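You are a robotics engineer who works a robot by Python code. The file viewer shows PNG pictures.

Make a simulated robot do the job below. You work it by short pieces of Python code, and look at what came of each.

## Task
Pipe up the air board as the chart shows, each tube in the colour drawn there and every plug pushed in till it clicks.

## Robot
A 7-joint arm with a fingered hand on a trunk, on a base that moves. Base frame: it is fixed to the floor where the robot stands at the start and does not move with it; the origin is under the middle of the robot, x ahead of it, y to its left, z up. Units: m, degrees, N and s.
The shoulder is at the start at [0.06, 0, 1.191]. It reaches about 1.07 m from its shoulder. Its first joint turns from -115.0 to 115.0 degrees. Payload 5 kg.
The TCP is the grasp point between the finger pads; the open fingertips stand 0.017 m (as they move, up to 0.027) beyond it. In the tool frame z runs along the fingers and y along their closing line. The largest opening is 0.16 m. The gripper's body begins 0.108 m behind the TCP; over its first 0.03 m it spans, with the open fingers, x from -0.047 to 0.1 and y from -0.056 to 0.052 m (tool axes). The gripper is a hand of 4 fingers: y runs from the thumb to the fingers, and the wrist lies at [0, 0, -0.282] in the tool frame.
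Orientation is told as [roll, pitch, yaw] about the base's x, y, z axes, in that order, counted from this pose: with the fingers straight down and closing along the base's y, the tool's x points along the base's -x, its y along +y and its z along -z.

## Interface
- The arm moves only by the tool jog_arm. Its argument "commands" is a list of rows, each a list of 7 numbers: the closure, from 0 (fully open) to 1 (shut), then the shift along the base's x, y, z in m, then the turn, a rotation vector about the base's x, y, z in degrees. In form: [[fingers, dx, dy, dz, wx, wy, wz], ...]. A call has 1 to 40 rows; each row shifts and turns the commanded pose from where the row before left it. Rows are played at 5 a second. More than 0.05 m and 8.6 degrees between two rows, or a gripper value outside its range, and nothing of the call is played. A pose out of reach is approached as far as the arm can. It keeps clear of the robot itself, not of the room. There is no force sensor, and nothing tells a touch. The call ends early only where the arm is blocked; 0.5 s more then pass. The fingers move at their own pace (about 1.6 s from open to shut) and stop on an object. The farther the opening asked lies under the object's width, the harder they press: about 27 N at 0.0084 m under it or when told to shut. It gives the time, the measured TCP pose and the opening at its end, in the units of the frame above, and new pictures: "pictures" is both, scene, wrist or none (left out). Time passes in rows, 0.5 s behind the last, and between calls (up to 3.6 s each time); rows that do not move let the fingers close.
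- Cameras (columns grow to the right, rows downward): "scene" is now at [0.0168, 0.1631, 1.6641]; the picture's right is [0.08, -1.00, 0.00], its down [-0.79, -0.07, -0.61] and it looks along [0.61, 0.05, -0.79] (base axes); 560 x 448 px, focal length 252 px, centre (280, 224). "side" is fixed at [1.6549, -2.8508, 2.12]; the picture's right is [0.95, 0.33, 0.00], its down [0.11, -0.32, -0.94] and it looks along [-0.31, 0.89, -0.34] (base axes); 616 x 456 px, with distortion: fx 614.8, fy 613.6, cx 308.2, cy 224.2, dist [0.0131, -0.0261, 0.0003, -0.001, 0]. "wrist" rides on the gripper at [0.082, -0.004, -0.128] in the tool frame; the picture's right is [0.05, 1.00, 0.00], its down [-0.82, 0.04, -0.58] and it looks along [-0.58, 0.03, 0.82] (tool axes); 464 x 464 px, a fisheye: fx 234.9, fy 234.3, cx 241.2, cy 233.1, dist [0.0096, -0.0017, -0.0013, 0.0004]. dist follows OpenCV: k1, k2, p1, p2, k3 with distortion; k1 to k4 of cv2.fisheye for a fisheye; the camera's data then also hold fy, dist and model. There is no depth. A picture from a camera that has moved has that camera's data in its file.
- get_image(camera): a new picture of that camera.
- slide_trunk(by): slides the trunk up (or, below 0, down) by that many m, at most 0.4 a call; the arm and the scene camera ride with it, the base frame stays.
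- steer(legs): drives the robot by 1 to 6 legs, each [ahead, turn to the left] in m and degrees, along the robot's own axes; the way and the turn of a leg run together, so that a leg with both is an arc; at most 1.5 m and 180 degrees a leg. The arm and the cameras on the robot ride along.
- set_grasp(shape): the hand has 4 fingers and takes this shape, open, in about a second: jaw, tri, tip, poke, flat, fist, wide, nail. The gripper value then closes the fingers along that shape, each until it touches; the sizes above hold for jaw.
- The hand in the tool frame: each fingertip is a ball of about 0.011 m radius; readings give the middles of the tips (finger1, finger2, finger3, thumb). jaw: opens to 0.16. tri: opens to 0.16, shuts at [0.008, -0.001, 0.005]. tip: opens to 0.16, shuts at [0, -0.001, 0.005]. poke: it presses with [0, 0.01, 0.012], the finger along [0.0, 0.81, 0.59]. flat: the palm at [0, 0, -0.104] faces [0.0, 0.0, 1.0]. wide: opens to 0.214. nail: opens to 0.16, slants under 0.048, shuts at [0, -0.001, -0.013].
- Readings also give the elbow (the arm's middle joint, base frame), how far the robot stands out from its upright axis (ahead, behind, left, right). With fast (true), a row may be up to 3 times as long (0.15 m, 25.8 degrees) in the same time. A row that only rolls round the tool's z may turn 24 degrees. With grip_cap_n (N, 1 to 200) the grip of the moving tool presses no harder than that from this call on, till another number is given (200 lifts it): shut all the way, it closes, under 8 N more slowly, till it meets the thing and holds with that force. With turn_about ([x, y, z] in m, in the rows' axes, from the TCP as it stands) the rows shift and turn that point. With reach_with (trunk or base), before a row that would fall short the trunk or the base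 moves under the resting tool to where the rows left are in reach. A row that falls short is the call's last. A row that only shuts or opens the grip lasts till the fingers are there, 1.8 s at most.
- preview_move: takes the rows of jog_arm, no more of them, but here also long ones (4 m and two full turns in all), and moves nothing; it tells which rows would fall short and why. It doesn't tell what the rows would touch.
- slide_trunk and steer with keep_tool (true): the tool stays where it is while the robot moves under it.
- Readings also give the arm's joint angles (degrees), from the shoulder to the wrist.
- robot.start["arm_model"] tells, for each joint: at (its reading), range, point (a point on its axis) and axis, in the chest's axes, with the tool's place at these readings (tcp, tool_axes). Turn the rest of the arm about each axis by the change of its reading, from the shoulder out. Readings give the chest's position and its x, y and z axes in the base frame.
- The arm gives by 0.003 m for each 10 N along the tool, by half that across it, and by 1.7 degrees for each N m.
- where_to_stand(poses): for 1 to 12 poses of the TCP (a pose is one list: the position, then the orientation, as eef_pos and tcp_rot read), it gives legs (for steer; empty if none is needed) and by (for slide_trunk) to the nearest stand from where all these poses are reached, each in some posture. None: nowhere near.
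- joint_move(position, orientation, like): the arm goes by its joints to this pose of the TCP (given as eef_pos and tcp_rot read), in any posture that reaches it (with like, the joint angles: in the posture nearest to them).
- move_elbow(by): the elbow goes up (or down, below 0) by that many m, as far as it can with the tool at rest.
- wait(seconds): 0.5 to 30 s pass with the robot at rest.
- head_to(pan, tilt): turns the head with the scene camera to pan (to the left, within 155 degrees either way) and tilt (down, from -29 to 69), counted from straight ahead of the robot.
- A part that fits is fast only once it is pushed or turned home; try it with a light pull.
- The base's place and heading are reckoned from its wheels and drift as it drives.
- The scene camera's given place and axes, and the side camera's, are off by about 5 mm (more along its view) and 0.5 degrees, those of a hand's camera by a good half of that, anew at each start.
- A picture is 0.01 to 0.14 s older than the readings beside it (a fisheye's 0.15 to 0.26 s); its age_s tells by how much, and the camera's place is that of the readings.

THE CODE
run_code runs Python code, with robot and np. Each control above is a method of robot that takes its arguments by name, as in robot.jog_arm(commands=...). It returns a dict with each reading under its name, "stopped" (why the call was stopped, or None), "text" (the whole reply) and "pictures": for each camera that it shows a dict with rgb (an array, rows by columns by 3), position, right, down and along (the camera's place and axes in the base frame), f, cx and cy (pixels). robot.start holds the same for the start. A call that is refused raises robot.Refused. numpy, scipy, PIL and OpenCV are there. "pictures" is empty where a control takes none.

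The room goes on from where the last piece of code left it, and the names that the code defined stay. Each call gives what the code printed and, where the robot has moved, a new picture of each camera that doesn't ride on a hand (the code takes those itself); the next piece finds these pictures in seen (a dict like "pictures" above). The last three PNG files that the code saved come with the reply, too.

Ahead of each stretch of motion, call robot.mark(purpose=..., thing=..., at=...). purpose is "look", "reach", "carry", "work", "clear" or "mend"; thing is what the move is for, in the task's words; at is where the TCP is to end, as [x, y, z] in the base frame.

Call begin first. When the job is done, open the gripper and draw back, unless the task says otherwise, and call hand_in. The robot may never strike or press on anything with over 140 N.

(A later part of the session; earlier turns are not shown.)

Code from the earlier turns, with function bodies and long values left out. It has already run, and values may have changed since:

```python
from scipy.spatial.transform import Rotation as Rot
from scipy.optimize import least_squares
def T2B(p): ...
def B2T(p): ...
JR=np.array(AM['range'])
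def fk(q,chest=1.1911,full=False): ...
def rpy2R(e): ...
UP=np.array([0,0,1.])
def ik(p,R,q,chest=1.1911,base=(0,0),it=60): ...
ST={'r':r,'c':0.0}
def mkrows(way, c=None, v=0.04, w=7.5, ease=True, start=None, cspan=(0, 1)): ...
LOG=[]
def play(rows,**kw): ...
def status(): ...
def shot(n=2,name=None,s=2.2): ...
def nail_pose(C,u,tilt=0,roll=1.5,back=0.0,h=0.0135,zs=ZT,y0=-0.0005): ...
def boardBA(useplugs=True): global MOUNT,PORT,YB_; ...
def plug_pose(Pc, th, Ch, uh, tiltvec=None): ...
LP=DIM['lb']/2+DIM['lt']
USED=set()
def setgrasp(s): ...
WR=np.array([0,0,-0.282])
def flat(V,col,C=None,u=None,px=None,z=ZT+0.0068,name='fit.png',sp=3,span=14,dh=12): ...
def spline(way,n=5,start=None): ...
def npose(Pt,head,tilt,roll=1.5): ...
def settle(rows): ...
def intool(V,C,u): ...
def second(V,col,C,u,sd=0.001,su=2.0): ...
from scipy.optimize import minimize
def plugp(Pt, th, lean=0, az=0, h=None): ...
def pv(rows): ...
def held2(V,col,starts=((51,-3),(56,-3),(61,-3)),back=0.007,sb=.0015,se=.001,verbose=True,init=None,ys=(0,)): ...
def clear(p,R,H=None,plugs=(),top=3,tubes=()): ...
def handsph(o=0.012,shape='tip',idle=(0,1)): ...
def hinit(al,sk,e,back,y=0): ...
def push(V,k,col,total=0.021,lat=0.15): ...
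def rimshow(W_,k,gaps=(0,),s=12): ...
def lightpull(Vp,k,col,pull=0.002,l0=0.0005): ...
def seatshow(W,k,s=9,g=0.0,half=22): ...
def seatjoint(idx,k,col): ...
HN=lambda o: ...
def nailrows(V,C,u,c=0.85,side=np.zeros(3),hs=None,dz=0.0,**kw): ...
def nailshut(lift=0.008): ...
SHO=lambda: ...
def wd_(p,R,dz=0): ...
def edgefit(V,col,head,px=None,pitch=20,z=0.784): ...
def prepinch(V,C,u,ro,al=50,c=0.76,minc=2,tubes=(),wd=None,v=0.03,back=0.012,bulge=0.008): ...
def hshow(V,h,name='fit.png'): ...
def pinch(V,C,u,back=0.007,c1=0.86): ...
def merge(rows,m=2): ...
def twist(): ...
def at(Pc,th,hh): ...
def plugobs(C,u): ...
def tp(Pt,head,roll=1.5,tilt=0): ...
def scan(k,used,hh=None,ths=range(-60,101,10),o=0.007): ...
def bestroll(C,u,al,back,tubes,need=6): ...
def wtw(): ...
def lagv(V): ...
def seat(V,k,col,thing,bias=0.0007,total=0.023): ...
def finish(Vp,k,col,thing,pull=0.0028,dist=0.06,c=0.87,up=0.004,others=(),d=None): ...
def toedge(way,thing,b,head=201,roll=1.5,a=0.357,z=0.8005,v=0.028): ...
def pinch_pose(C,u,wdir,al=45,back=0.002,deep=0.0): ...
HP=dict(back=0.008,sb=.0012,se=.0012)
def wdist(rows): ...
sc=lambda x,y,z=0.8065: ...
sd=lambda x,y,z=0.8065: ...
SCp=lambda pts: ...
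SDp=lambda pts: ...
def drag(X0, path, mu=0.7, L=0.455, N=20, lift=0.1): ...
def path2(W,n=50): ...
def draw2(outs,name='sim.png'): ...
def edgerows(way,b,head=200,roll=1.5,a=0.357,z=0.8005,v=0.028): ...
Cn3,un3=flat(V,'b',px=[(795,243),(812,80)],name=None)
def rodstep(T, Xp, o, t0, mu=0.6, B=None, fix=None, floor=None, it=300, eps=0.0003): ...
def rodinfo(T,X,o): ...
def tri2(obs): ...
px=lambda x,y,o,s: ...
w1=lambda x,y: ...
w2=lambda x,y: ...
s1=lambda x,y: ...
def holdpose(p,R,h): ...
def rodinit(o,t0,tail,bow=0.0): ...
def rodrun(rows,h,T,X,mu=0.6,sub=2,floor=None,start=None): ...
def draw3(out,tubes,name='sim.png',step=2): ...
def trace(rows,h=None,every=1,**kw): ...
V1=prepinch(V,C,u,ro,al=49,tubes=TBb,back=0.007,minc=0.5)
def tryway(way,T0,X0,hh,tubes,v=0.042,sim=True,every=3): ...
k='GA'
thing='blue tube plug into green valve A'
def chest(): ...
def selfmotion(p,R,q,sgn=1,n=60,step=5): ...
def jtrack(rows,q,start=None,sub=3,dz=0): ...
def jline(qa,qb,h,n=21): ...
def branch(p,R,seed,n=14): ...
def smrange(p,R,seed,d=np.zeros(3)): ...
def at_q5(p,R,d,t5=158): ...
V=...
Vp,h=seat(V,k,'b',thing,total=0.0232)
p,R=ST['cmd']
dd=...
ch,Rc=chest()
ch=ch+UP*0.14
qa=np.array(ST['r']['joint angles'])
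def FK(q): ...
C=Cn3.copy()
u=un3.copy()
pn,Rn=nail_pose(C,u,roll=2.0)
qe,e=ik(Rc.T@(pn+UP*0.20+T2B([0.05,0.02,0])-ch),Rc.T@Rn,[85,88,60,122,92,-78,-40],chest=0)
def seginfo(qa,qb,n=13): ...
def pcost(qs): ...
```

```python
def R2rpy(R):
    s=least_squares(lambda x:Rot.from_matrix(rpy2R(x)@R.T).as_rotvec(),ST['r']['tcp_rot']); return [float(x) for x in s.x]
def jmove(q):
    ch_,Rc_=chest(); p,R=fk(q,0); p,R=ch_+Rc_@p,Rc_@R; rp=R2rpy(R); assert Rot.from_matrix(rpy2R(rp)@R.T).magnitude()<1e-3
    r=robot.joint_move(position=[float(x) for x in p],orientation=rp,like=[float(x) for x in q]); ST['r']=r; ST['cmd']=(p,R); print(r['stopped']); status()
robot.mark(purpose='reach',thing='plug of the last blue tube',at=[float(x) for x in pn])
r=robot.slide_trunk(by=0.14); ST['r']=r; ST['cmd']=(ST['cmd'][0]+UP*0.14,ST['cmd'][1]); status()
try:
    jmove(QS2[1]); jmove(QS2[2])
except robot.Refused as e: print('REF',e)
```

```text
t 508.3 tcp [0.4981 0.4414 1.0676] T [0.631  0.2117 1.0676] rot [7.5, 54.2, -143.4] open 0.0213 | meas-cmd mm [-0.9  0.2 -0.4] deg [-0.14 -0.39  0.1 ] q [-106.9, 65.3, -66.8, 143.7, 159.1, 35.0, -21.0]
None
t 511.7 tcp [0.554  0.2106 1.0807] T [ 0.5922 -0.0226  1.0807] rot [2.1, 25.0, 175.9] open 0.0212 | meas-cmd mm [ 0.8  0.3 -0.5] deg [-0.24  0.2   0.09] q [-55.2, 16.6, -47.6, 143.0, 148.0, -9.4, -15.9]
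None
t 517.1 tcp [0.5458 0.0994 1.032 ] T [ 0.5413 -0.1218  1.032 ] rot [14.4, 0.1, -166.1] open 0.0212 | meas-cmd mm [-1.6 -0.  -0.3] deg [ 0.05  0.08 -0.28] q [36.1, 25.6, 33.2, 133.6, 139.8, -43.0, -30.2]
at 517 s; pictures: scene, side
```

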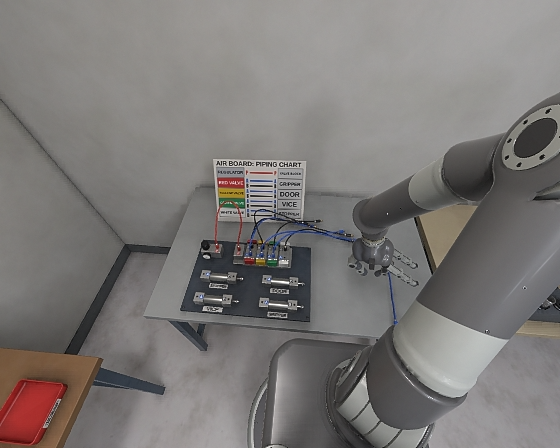

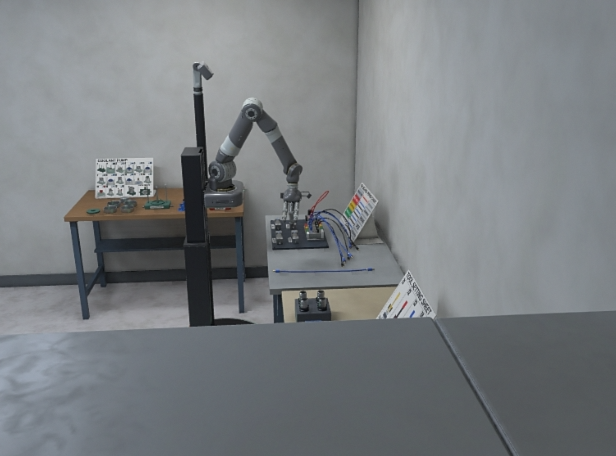

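```python
ch,Rc=chest(); qa=np.array(ST['r']['joint angles']); ph=pn+UP*0.055
q0_,e=ik(Rc.T@(ph-ch),Rc.T@Rn,[90,88,55,122,85,-70,-40],chest=0)
for q,el in sorted(branch(ph,Rn,q0_,n=8),key=lambda x:x[0][1]):
    o,dev=seginfo(qa,q); print(np.round(q),np.round(el,2),'dev %.3f minz %.3f'%(dev.max(),o[:,2].min()),np.round(o[[4,8,10],:3],2).tolist())
```

```text
[ 59.  51.  18. 129.  97. -18. -39.] [ 0.35 -0.29  1.52] dev 0.032 minz 0.855 [[0.54, -0.19, 0.98], [0.51, -0.24, 0.92], [0.48, -0.26, 0.89]]
[ 66.  53.  25. 129.  95. -24. -37.] [ 0.33 -0.31  1.51] dev 0.029 minz 0.855 [[0.53, -0.19, 0.98], [0.5, -0.24, 0.92], [0.48, -0.26, 0.89]]
[ 72.  56.  32. 129.  95. -31. -36.] [ 0.3  -0.33  1.49] dev 0.025 minz 0.855 [[0.53, -0.19, 0.97], [0.49, -0.24, 0.91], [0.48, -0.26, 0.88]]
[ 78.  59.  38. 129.  94. -39. -35.] [ 0.27 -0.35  1.47] dev 0.020 minz 0.855 [[0.52, -0.19, 0.97], [0.49, -0.24, 0.91], [0.47, -0.26, 0.88]]
[ 84.  64.  44. 129.  94. -46. -34.] [ 0.24 -0.37  1.45] dev 0.014 minz 0.855 [[0.51, -0.19, 0.97], [0.48, -0.24, 0.91], [0.47, -0.26, 0.88]]
[ 89.  69.  49. 129.  94. -54. -33.] [ 0.21 -0.38  1.42] dev 0.011 minz 0.855 [[0.5, -0.19, 0.96], [0.47, -0.24, 0.9], [0.46, -0.25, 0.88]]
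[ 94.  74.  54. 129.  94. -62. -33.] [ 0.18 -0.4   1.38] dev 0.015 minz 0.855 [[0.49, -0.19, 0.96], [0.46, -0.23, 0.9], [0.46, -0.25, 0.87]]
[ 98.  80.  58. 129.  95. -71. -32.] [ 0.15 -0.4   1.35] dev 0.026 minz 0.855 [[0.48, -0.19, 0.95], [0.45, -0.22, 0.89], [0.45, -0.24, 0.87]]
[ 98.  80.  58. 129.  95. -71. -32.] [ 0.15 -0.4   1.35] dev 0.026 minz 0.855 [[0.48, -0.19, 0.95], [0.45, -0.22, 0.89], [0.45, -0.24, 0.87]]
[102.  87.  62. 129.  95. -79. -31.] [ 0.13 -0.4   1.31] dev 0.037 minz 0.855 [[0.47, -0.18, 0.95], [0.45, -0.22, 0.89], [0.45, -0.24, 0.87]]
[105.  93.  65. 129.  96. -88. -30.] [ 0.11 -0.4   1.26] dev 0.049 minz 0.855 [[0.46, -0.18, 0.94], [0.44, -0.21, 0.88], [0.45, -0.23, 0.86]]
[108. 100.  68. 129.  96. -97. -30.] [ 0.09 -0.39  1.22] dev 0.062 minz 0.855 [[0.45, -0.18, 0.94], [0.43, -0.2, 0.88], [0.44, -0.23, 0.86]]
at 517 s; pictures: none, as the robot has not moved
```

```python
q_=min((q for q,el in branch(ph,Rn,q0_,n=8)),key=lambda q:abs(q[1]-78))
jmove(q_); setgrasp('nail'); V=shot(3,'w.png')
C,u=flat(V,'b',C,u)
```

```text
None
t 520.8 tcp [ 0.5261 -0.0705  0.8555] T [ 0.4567 -0.2705  0.8555] rot [1.9, 0.0, -162.9] open 0.0212 | meas-cmd mm [ 0.6 -0.2  0.3] deg [0.1  0.03 0.11] q [96.5, 78.1, 56.2, 128.5, 94.5, -67.5, -32.7]
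flat: T [ 0.4544 -0.2654  0.8066] head 198.5 pitch -0.4 score 53 rms 0.33 n 87
at 522 s; pictures: scene, side, w.png, fit.png
```

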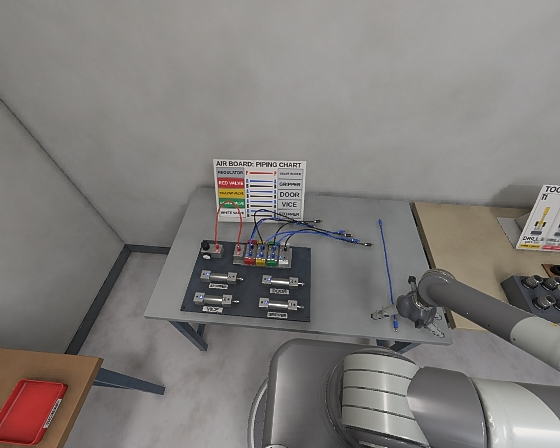

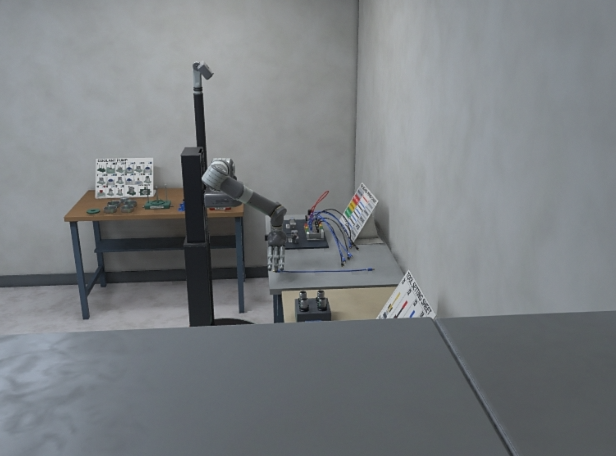

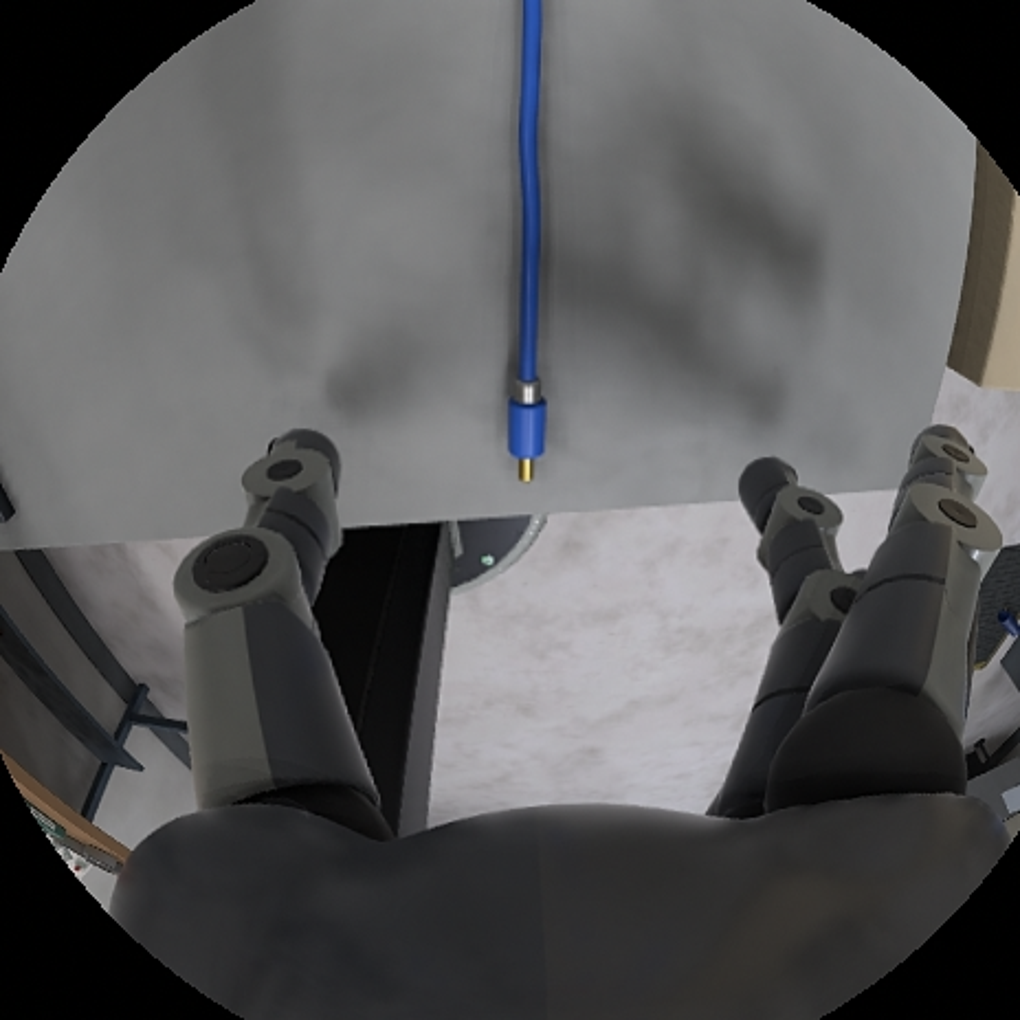

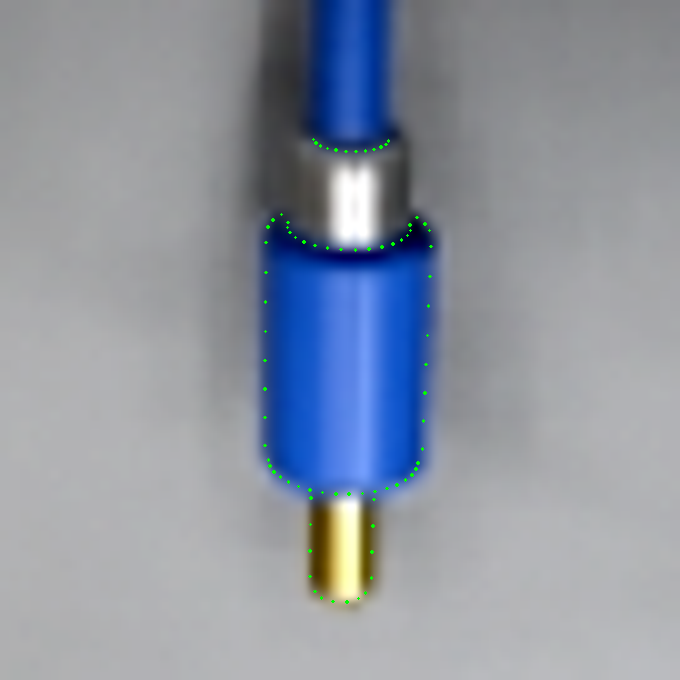

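```python
rows=nailrows(V,C,u,hs=0.038,roll=2.0)
print(len(rows),pv(rows))
play(rows); status(); V=shot(2,'w.png'); C,u=flat(V,'b',C,u,span=5,dh=6,name=None); intool(V,C,u); print(np.round(V['tips'],4))
```

```text
10 every row is in reach
t 524.2 tcp [ 0.5231 -0.0701  0.801 ] T [ 0.4541 -0.2689  0.801 ] rot [2.2, 0.1, -161.4] open 0.0282 | meas-cmd mm [-0.4 -0.7  0.8] deg [ 0.11 -0.19  0.14] q [94.8, 84.4, 51.3, 124.8, 86.6, -66.6, -32.2]
flat: T [ 0.455  -0.2671  0.8066] head 198.6 pitch -1.2 score 51 rms 0.43 n 87
in tool: alpha 91.4 skew 0.1 | e -11.5 back 0.6 y -0.1
[[ 0.0294  0.1255 -0.015 ]
 [-0.0004  0.023  -0.0123]
 [-0.0305  0.1202 -0.0114]
 [-0.0003 -0.0293 -0.0141]]
at 524 s; pictures: scene, side, w.png
```

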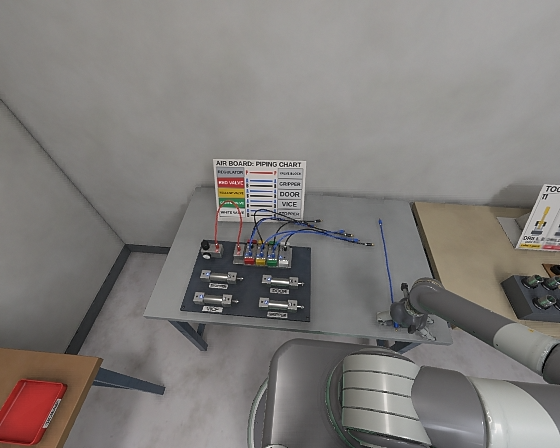

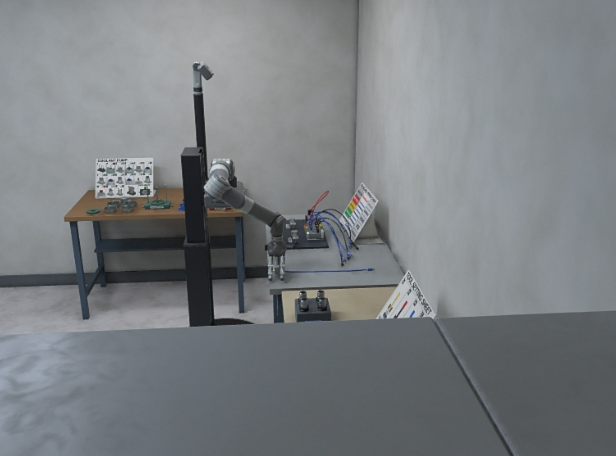

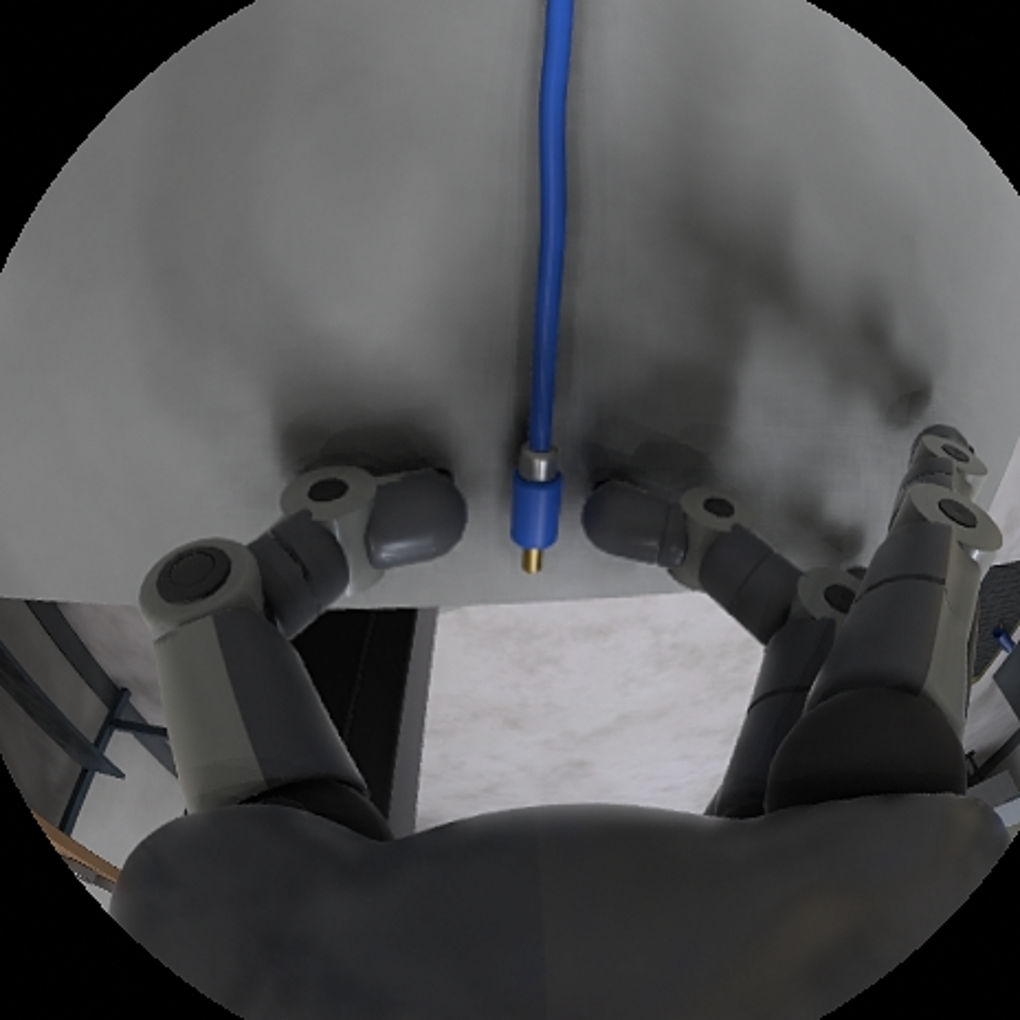

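```python
nailshut(0.016)
if ST['r']['opening']>0.0035:
    V=toedge([npose([0.43,-0.263,0.823],198,0,2),npose([0.378,-0.252,0.819],197,0,2)],'blue tube plug',-0.248,head=197)
```

```text
shut 0.0073
t 526.8 tcp [ 0.5222 -0.0694  0.8158] T [ 0.4536 -0.2679  0.8158] rot [2.3, 0.1, -161.4] open 0.0071 | meas-cmd mm [-1.3 -0.  -0.4] deg [ 0.01 -0.23  0.14] q [95.5, 82.1, 52.9, 126.5, 88.9, -67.1, -32.3]
((7.4, 'table', 'f10'), 0) every row is in reach 6
t 528.7 tcp [ 0.4246 -0.0905  0.8007] T [ 0.3555 -0.2492  0.8007] rot [1.5, -0.2, -163.1] open 0.0072 | meas-cmd mm [-1.2 -0.9  0.2] deg [-0.06  0.19 -0.1 ] q [97.3, 73.7, 38.2, 136.1, 72.2, -52.2, -25.2]
at 530 s; pictures: scene, side, w0.png, w.png
```

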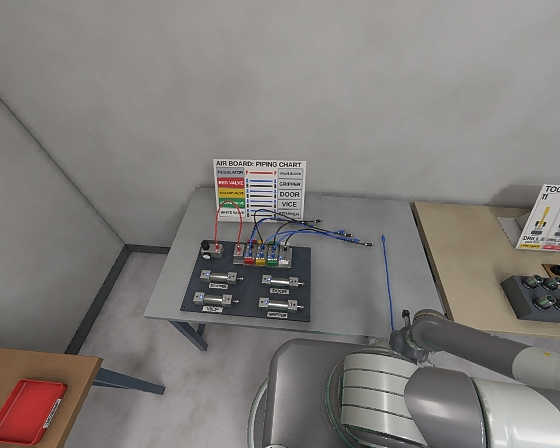

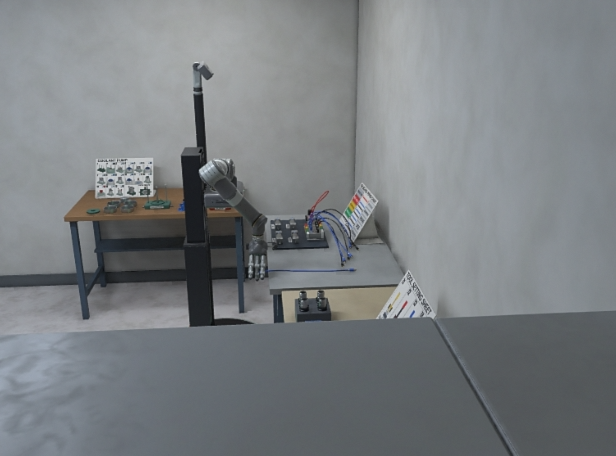

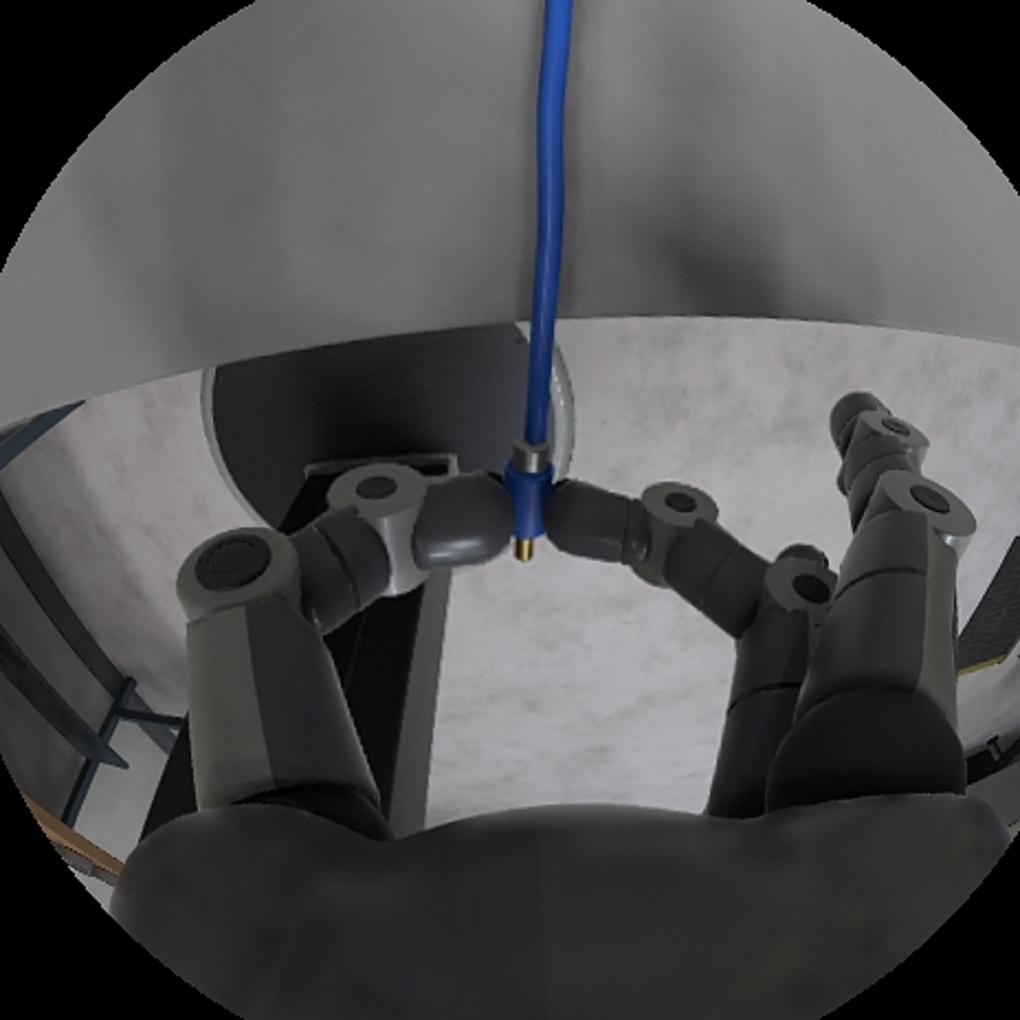

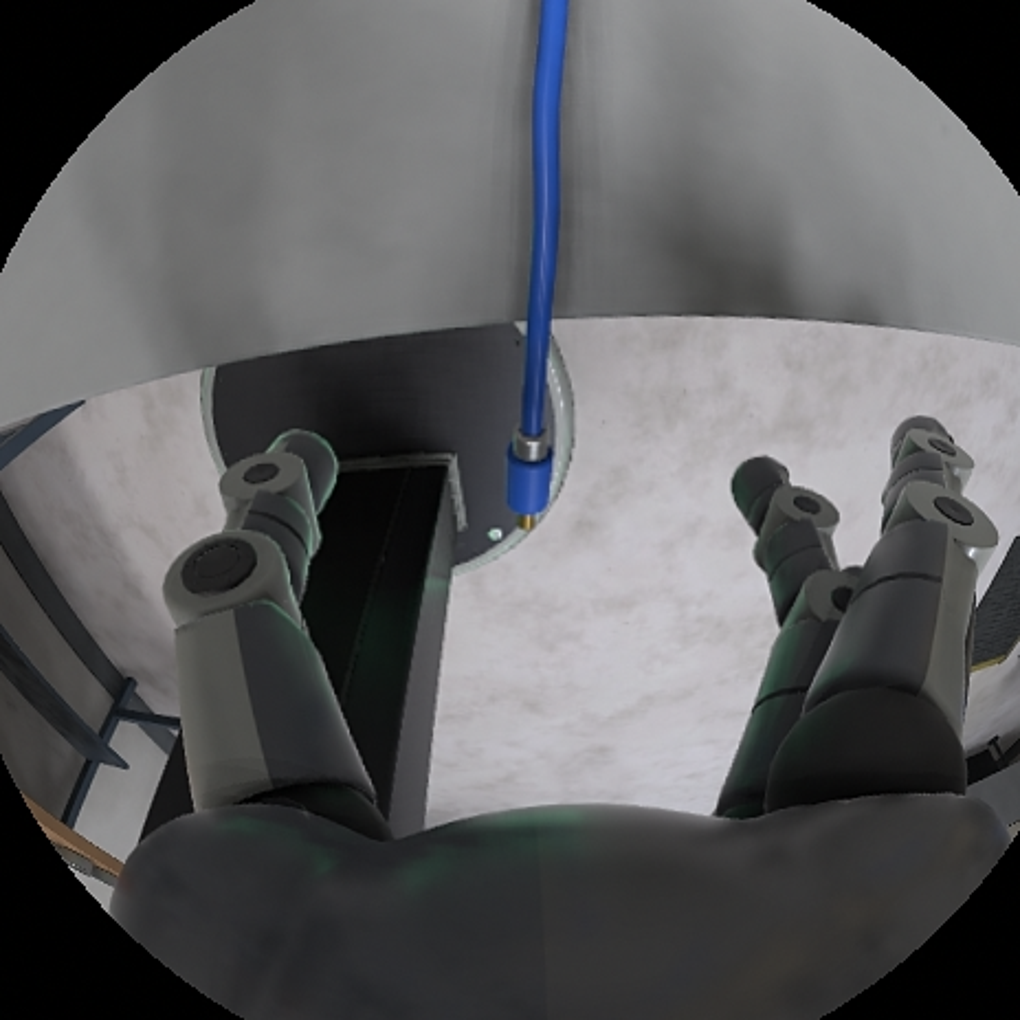

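```python
V=shot(3,'w.png')
C,u=edgefit(V,'b',198,px=(528,482),pitch=16,z=0.79)
ro=bestroll(C,u,49,0.007,[])
V1=prepinch(V,C,u,ro,al=49,tubes=[],back=0.007,minc=0.5)
if V1 is not None: C1,u1=second(V1,'b',C,u)
```

```text
air: T [ 0.3591 -0.2452  0.7923] head 198.0 pitch 13.9 score 50 rms 0.40 n 83 [0.9 0.4 1.4 0.3 0.8]
air2: T [ 0.3594 -0.2452  0.7929] head 197.8 pitch 14.2 cost 1727 n 1135 dist 0.1576
Traceback (most recent call last):
  File "code304", line 4, in <module>
    V1=prepinch(V,C,u,ro,al=49,tubes=[],back=0.007,minc=0.5)
  File "code191", line 2, in prepinch
    wd=Rot.from_rotvec(u*np.radians(ro)).apply(UP) if wd is None else wd
                         ~~~~~~~~~~^^^^
TypeError: loop of ufunc does not support argument 0 of type NoneType which has no callable radians method
at 530 s; pictures: w.png, fit.png
```

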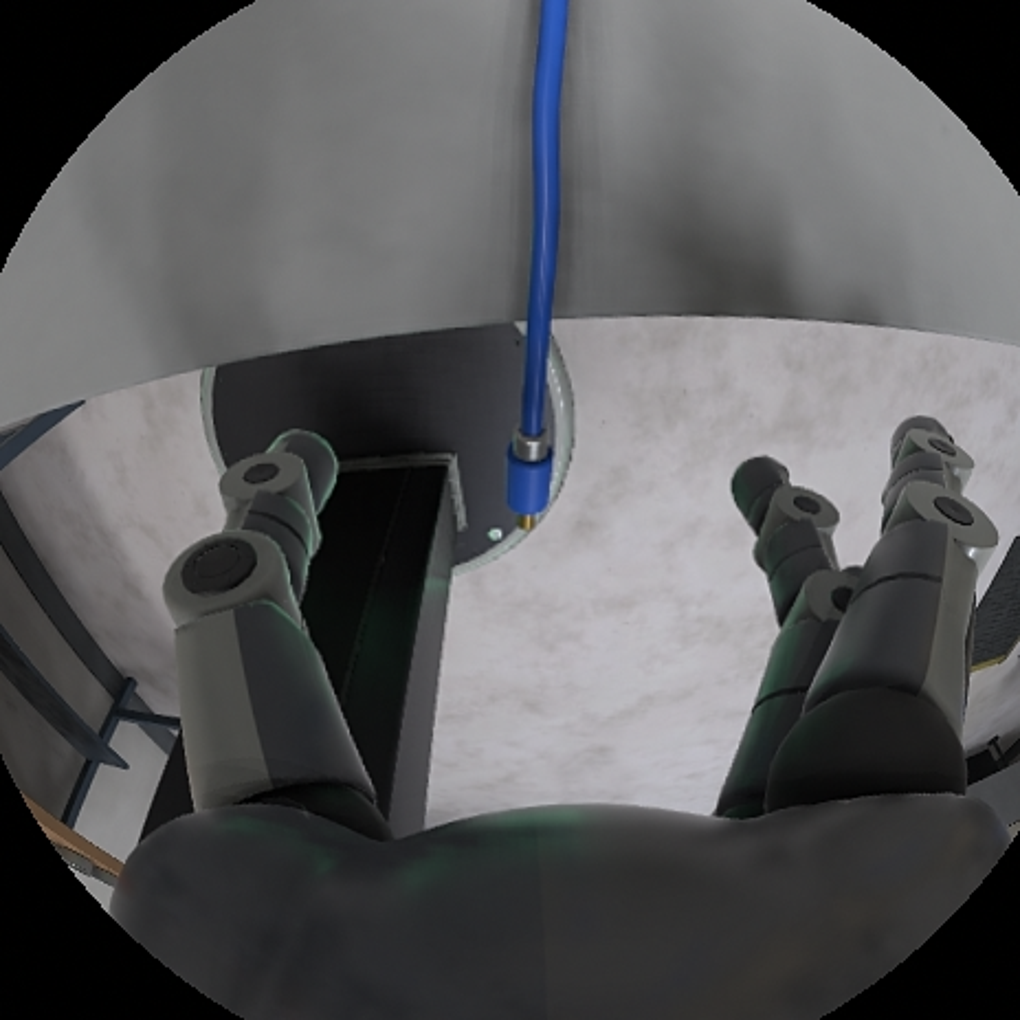

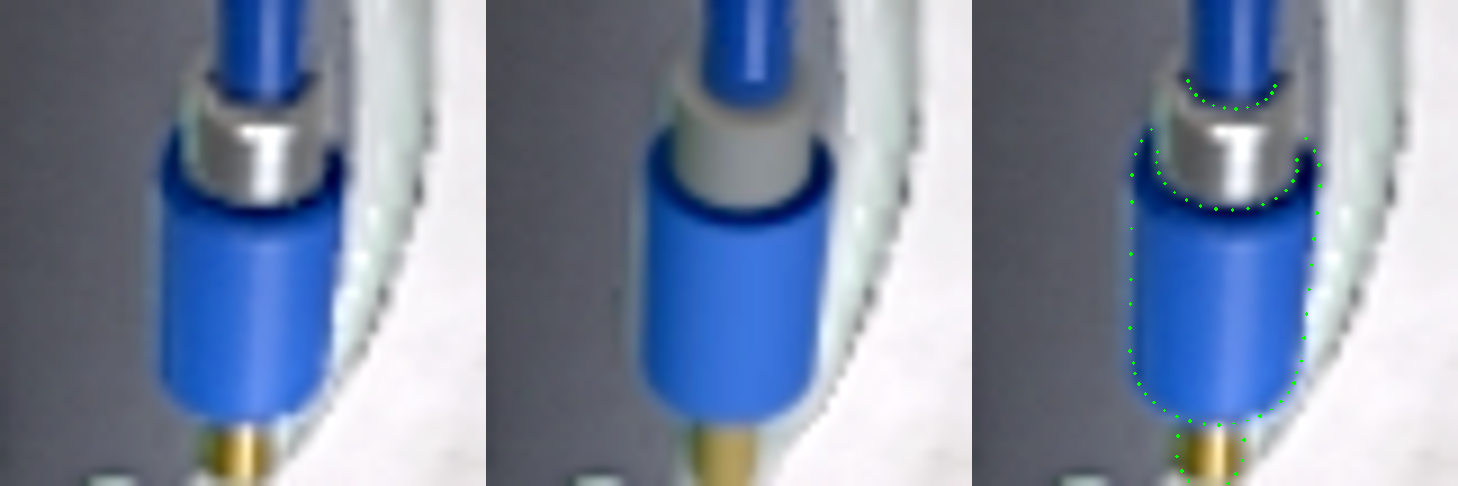

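```python
for al in (49,52):
  for ro in range(0,22,3):
    wd=Rot.from_rotvec(u*np.radians(ro)).apply(UP); p,R=pinch_pose(C,u,wd,al,0.007); print(al,ro,clear(p,R,handsph(0.04),top=1),clear(p,R,handsph(0.04,idle=(0,)),top=1))
```

```text
49 0 [(-6.5, 'table', 'f1k1')] [(-0.3, 'table', 'f1k1')]
49 3 [(-4.8, 'table', 'f1k1')] [(4.7, 'table', 'f10')]
49 6 [(-1.5, 'table', 'f1k1')] [(7.6, 'table', 'thk1')]
49 9 [(2.5, 'table', 'f1k1')] [(6.2, 'table', 'thk1')]
49 12 [(5.0, 'table', 'thk1')] [(5.0, 'table', 'thk1')]
49 15 [(4.1, 'table', 'thk1')] [(4.1, 'table', 'thk1')]
49 18 [(2.7, 'table', 'th1')] [(2.7, 'table', 'th1')]
49 21 [(-0.1, 'table', 'th1')] [(-0.1, 'table', 'th1')]
52 0 [(-6.2, 'table', 'f1k1')] [(1.6, 'table', 'f10')]
52 3 [(-3.5, 'table', 'f1k1')] [(6.1, 'table', 'f10')]
52 6 [(0.3, 'table', 'f1k1')] [(8.7, 'table', 'thk1')]
52 9 [(4.4, 'table', 'f1k1')] [(7.3, 'table', 'thk1')]
52 12 [(6.1, 'table', 'thk1')] [(6.1, 'table', 'thk1')]
52 15 [(5.1, 'table', 'thk1')] [(5.1, 'table', 'thk1')]
52 18 [(4.3, 'table', 'thk1')] [(4.3, 'table', 'thk1')]
52 21 [(1.7, 'table', 'th1')] [(1.7, 'table', 'th1')]
at 530 s; pictures: none, as the robot has not moved
```

```python
V1=prepinch(V,C,u,11,al=50,tubes=[],back=0.007,minc=0.5)
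if V1 is not None: C1,u1=second(V1,'b',C,u)
```

```text
at pinch [(5.7, 'table', 'thk1'), (146.0, 'bench', 'f1n'), (219.6, 'plate', 'th2')]
rows 8 clear ((6.9, 'table', 'f1k1'), 6) every row is in reach
t 531.7 tcp [ 0.4352 -0.0859  0.8006] T [ 0.367  -0.2491  0.8006] rot [11.7, -25.0, -170.0] open 0.0498 | meas-cmd mm [ 0.7 -1.9  1. ] deg [ 0.04  0.04 -0.05] q [70.0, 74.2, 35.4, 120.7, 111.8, -69.5, -22.7]
in tool: alpha 50.2 skew 0.2 | e 0.1 back 6.3 y -1.2
air: T [ 0.3594 -0.246   0.7929] head 197.7 pitch 13.6 score 46 rms 0.36 n 75 [0.2 0.1 0.2 0.4 0.4]
air2: T [ 0.36   -0.246   0.7932] head 198.1 pitch 14.2 cost 777 n 689 dist 0.1617
in tool: alpha 50.2 skew 0.4 | e 0.1 back 5.6 y -0.4
air2: T [ 0.3598 -0.246   0.7931] head 198.0 pitch 14.2 cost 782 n 687 dist 0.1619
in tool: alpha 50.2 skew 0.3 | e 0.1 back 5.8 y -0.3
at 532 s; pictures: scene, side, w.png, fit.png
```

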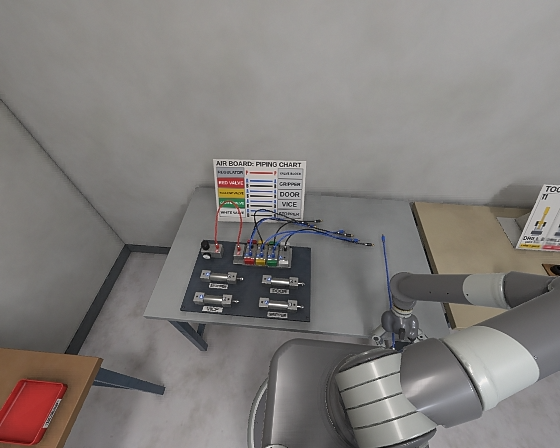

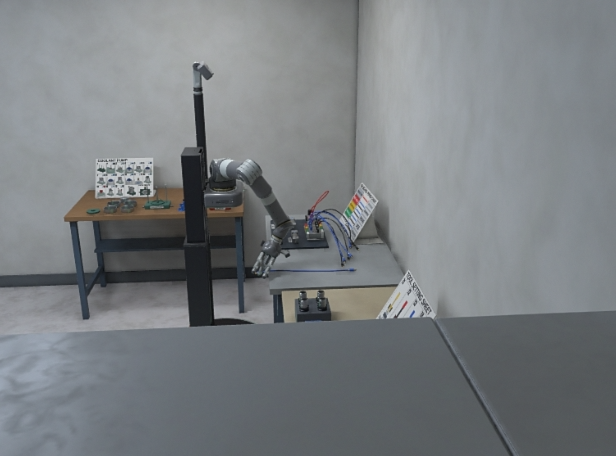

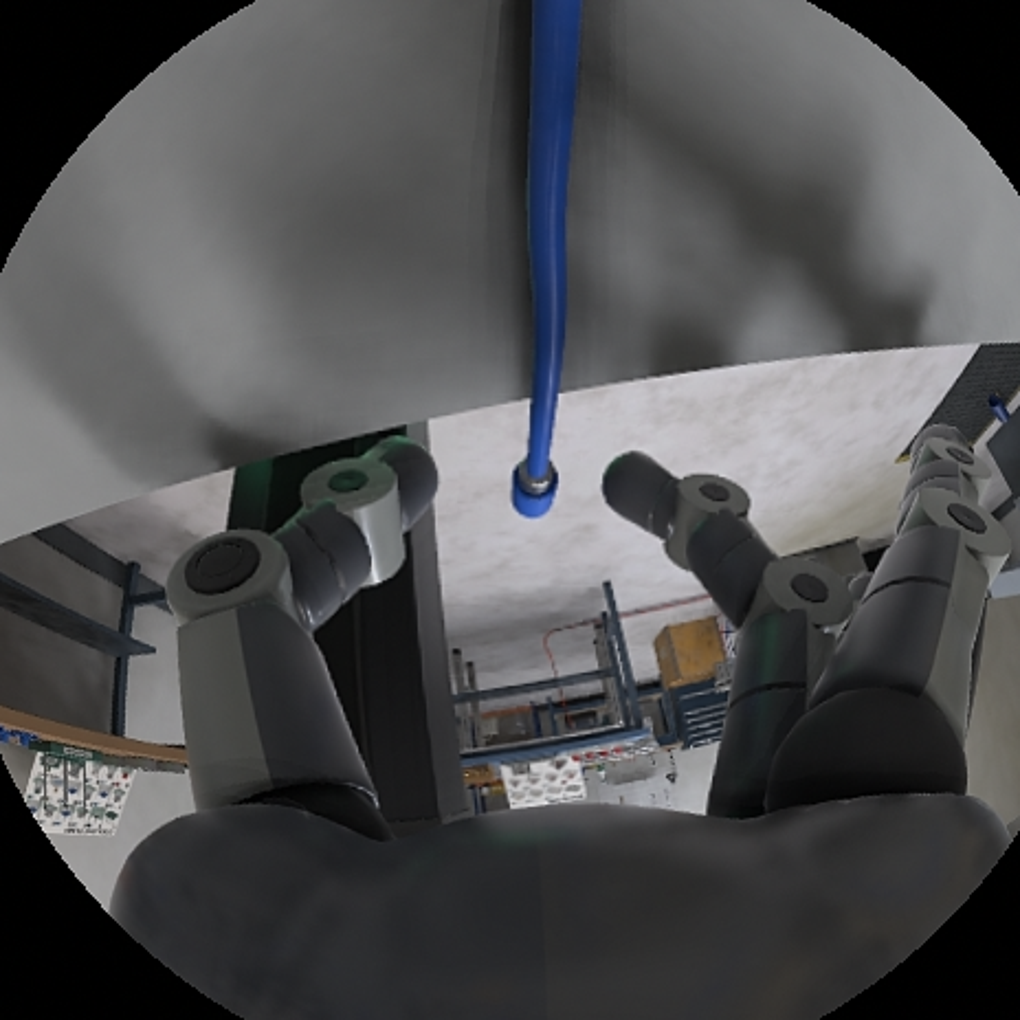

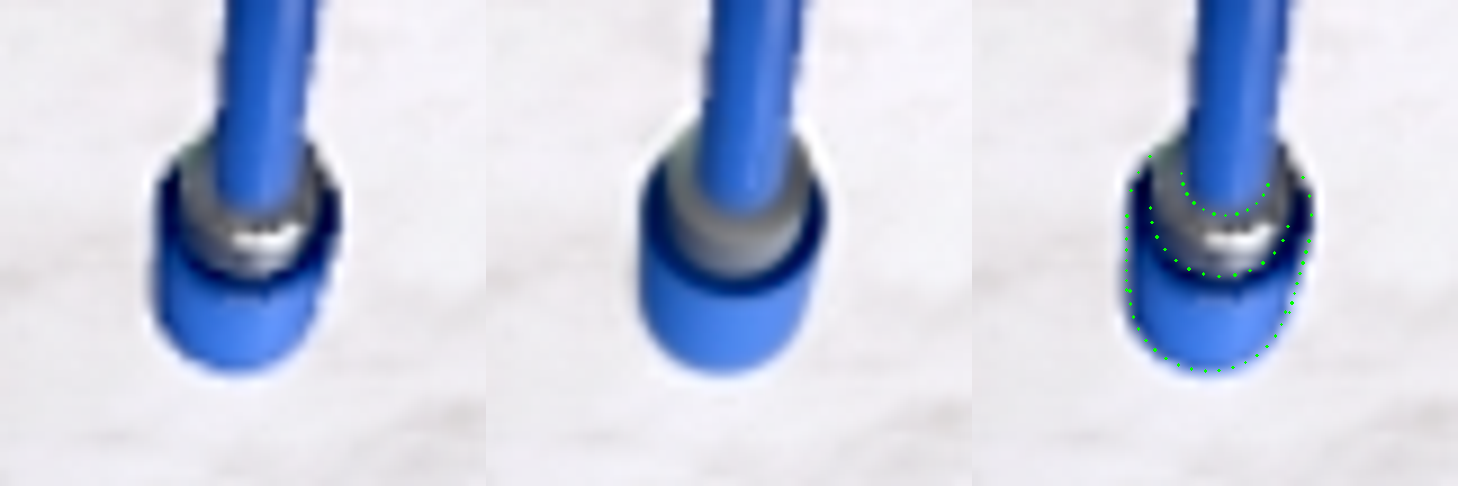

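```python
pinch(V1,C1,u1,back=0.007)
V=shot(3,'w.png'); h=held2(V,'b',init=hinit(50,-2,0,8,-1),**HP); hshow(V,h); print(np.round(V['tips'],4))
# validate the joint tracker on the earlier black-tube carry
i0=[i for i,l in enumerate(LOG) if abs(l[0]-455.5)<.11][0]; st=(LOG[i0][1],LOG[i0][2]); hk=hinit(53,-3,0.3,8,-2); pw=B2T(PORT['WB'])
wk=[plugp([0.415,-0.238,0.93],13,60,14,hk),plugp([0.545,-0.245,1.08],13,40,3,hk),plugp([0.665,-0.19,1.165],13,26,-48,hk),plugp([0.745,-0.11,1.15],13,32,-84,hk),plugp([0.74,-0.02,1.05],13,30,-84,hk),plugp([0.702,0.105,0.96],13,12,-84,hk),plugp([pw[0]-.005,pw[1]-.004,pw[2]+LP+0.030],13,0,0,hk),plugp([pw[0]-.001,pw[1],pw[2]+LP+0.012],13,0,0,hk)]
for i,(q,e,el) in list(enumerate(jtrack(settle(mkrows(spline(wk,start=st),v=0.042,w=7,start=st)),[61.6,80.0,36.1,129.2,98.9,-85.4,-0.4],start=st)))[::3]: print(i,np.round(q),round(e,4),np.round(el,2))
for th in (0,10,20,30,40):
    p,R=plug_pose(PORT['WA']+UP*(LP-0.0135),th,*hinit(54,-4,.5,8,-2)); print(th,clear(p,R,handsph(0.007),plugs=USED,top=4))
```

```text
t 533.8 tcp [ 0.4359 -0.0838  0.7997] T [ 0.3685 -0.2475  0.7997] rot [11.5, -24.9, -169.9] open 0.0096 | meas-cmd mm [ 0.4 -0.5 -0. ] deg [ 0.24 -0.03 -0.03] q [69.9, 74.3, 35.4, 120.6, 111.9, -69.6, -22.8]
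pad distance 31.0
   alpha 47.3 skew -1.6 e 0.3 back 8.0 y -2.1 tip [-23.5  -3.5  26.2] cost 677 451
[[ 0.0292  0.1102 -0.0028]
 [-0.0004  0.0123  0.0066]
 [-0.0301  0.1097 -0.0026]
 [-0.0007 -0.0185  0.0028]]
0 [ 66.  77.  39. 132.  98. -84.  -5.] 0.0 [ 0.36 -0.36  1.36]
3 [ 90.  66.  57. 138. 105. -72. -43.] 0.0 [ 0.21 -0.38  1.44]
6 [103.  63.  76. 132. 125. -70. -68.] 0.0 [ 0.13 -0.36  1.47]
9 [106.  65.  88. 125. 135. -67. -71.] 0.0 [ 0.12 -0.36  1.47]
12 [106.  74.  94. 122. 137. -58. -73.] 0.0 [ 0.11 -0.38  1.41]
15 [100.  83.  89. 124. 121. -33. -70.] 0.0 [ 0.15 -0.4   1.35]
18 [ 91.  91.  78. 128.  69. -21. -33.] 0.0 [ 0.21 -0.4   1.29]
21 [ 87. 111.  72. 135.  46. -46. -19.] 0.0 [ 0.23 -0.37  1.15]
24 [ 69. 126.  68. 136.  30. -82.  -8.] 0.0 [ 0.32 -0.29  1.06]
27 [ 62. 131.  66. 129.  23. -86.  -6.] 0.0001 [ 0.34 -0.25  1.04]
0 [(2.5, 'valves', 'thn'), (8.6, 'plug GA', 'th0'), (9.9, 'fcaps', 'th0'), (20.0, 'plug WB', 'f2n')]
10 [(2.5, 'valves', 'thn'), (8.6, 'fcaps', 'th0'), (12.5, 'plug GA', 'th0'), (15.9, 'plug WB', 'f2n')]
20 [(2.5, 'valves', 'thn'), (7.3, 'fcaps', 'th0'), (12.1, 'plug WB', 'f2n'), (15.6, 'plug GA', 'th0')]
30 [(2.5, 'valves', 'thn'), (6.4, 'fcaps', 'th0'), (8.8, 'plug WB', 'f2n'), (17.0, 'plug GA', 'thn')]
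40 [(2.5, 'valves', 'thn'), (5.7, 'fcaps', 'th0'), (6.6, 'plug WB', 'f2n'), (16.6, 'plug GA', 'thn')]
at 534 s; pictures: scene, side, w.png, fit.png
```

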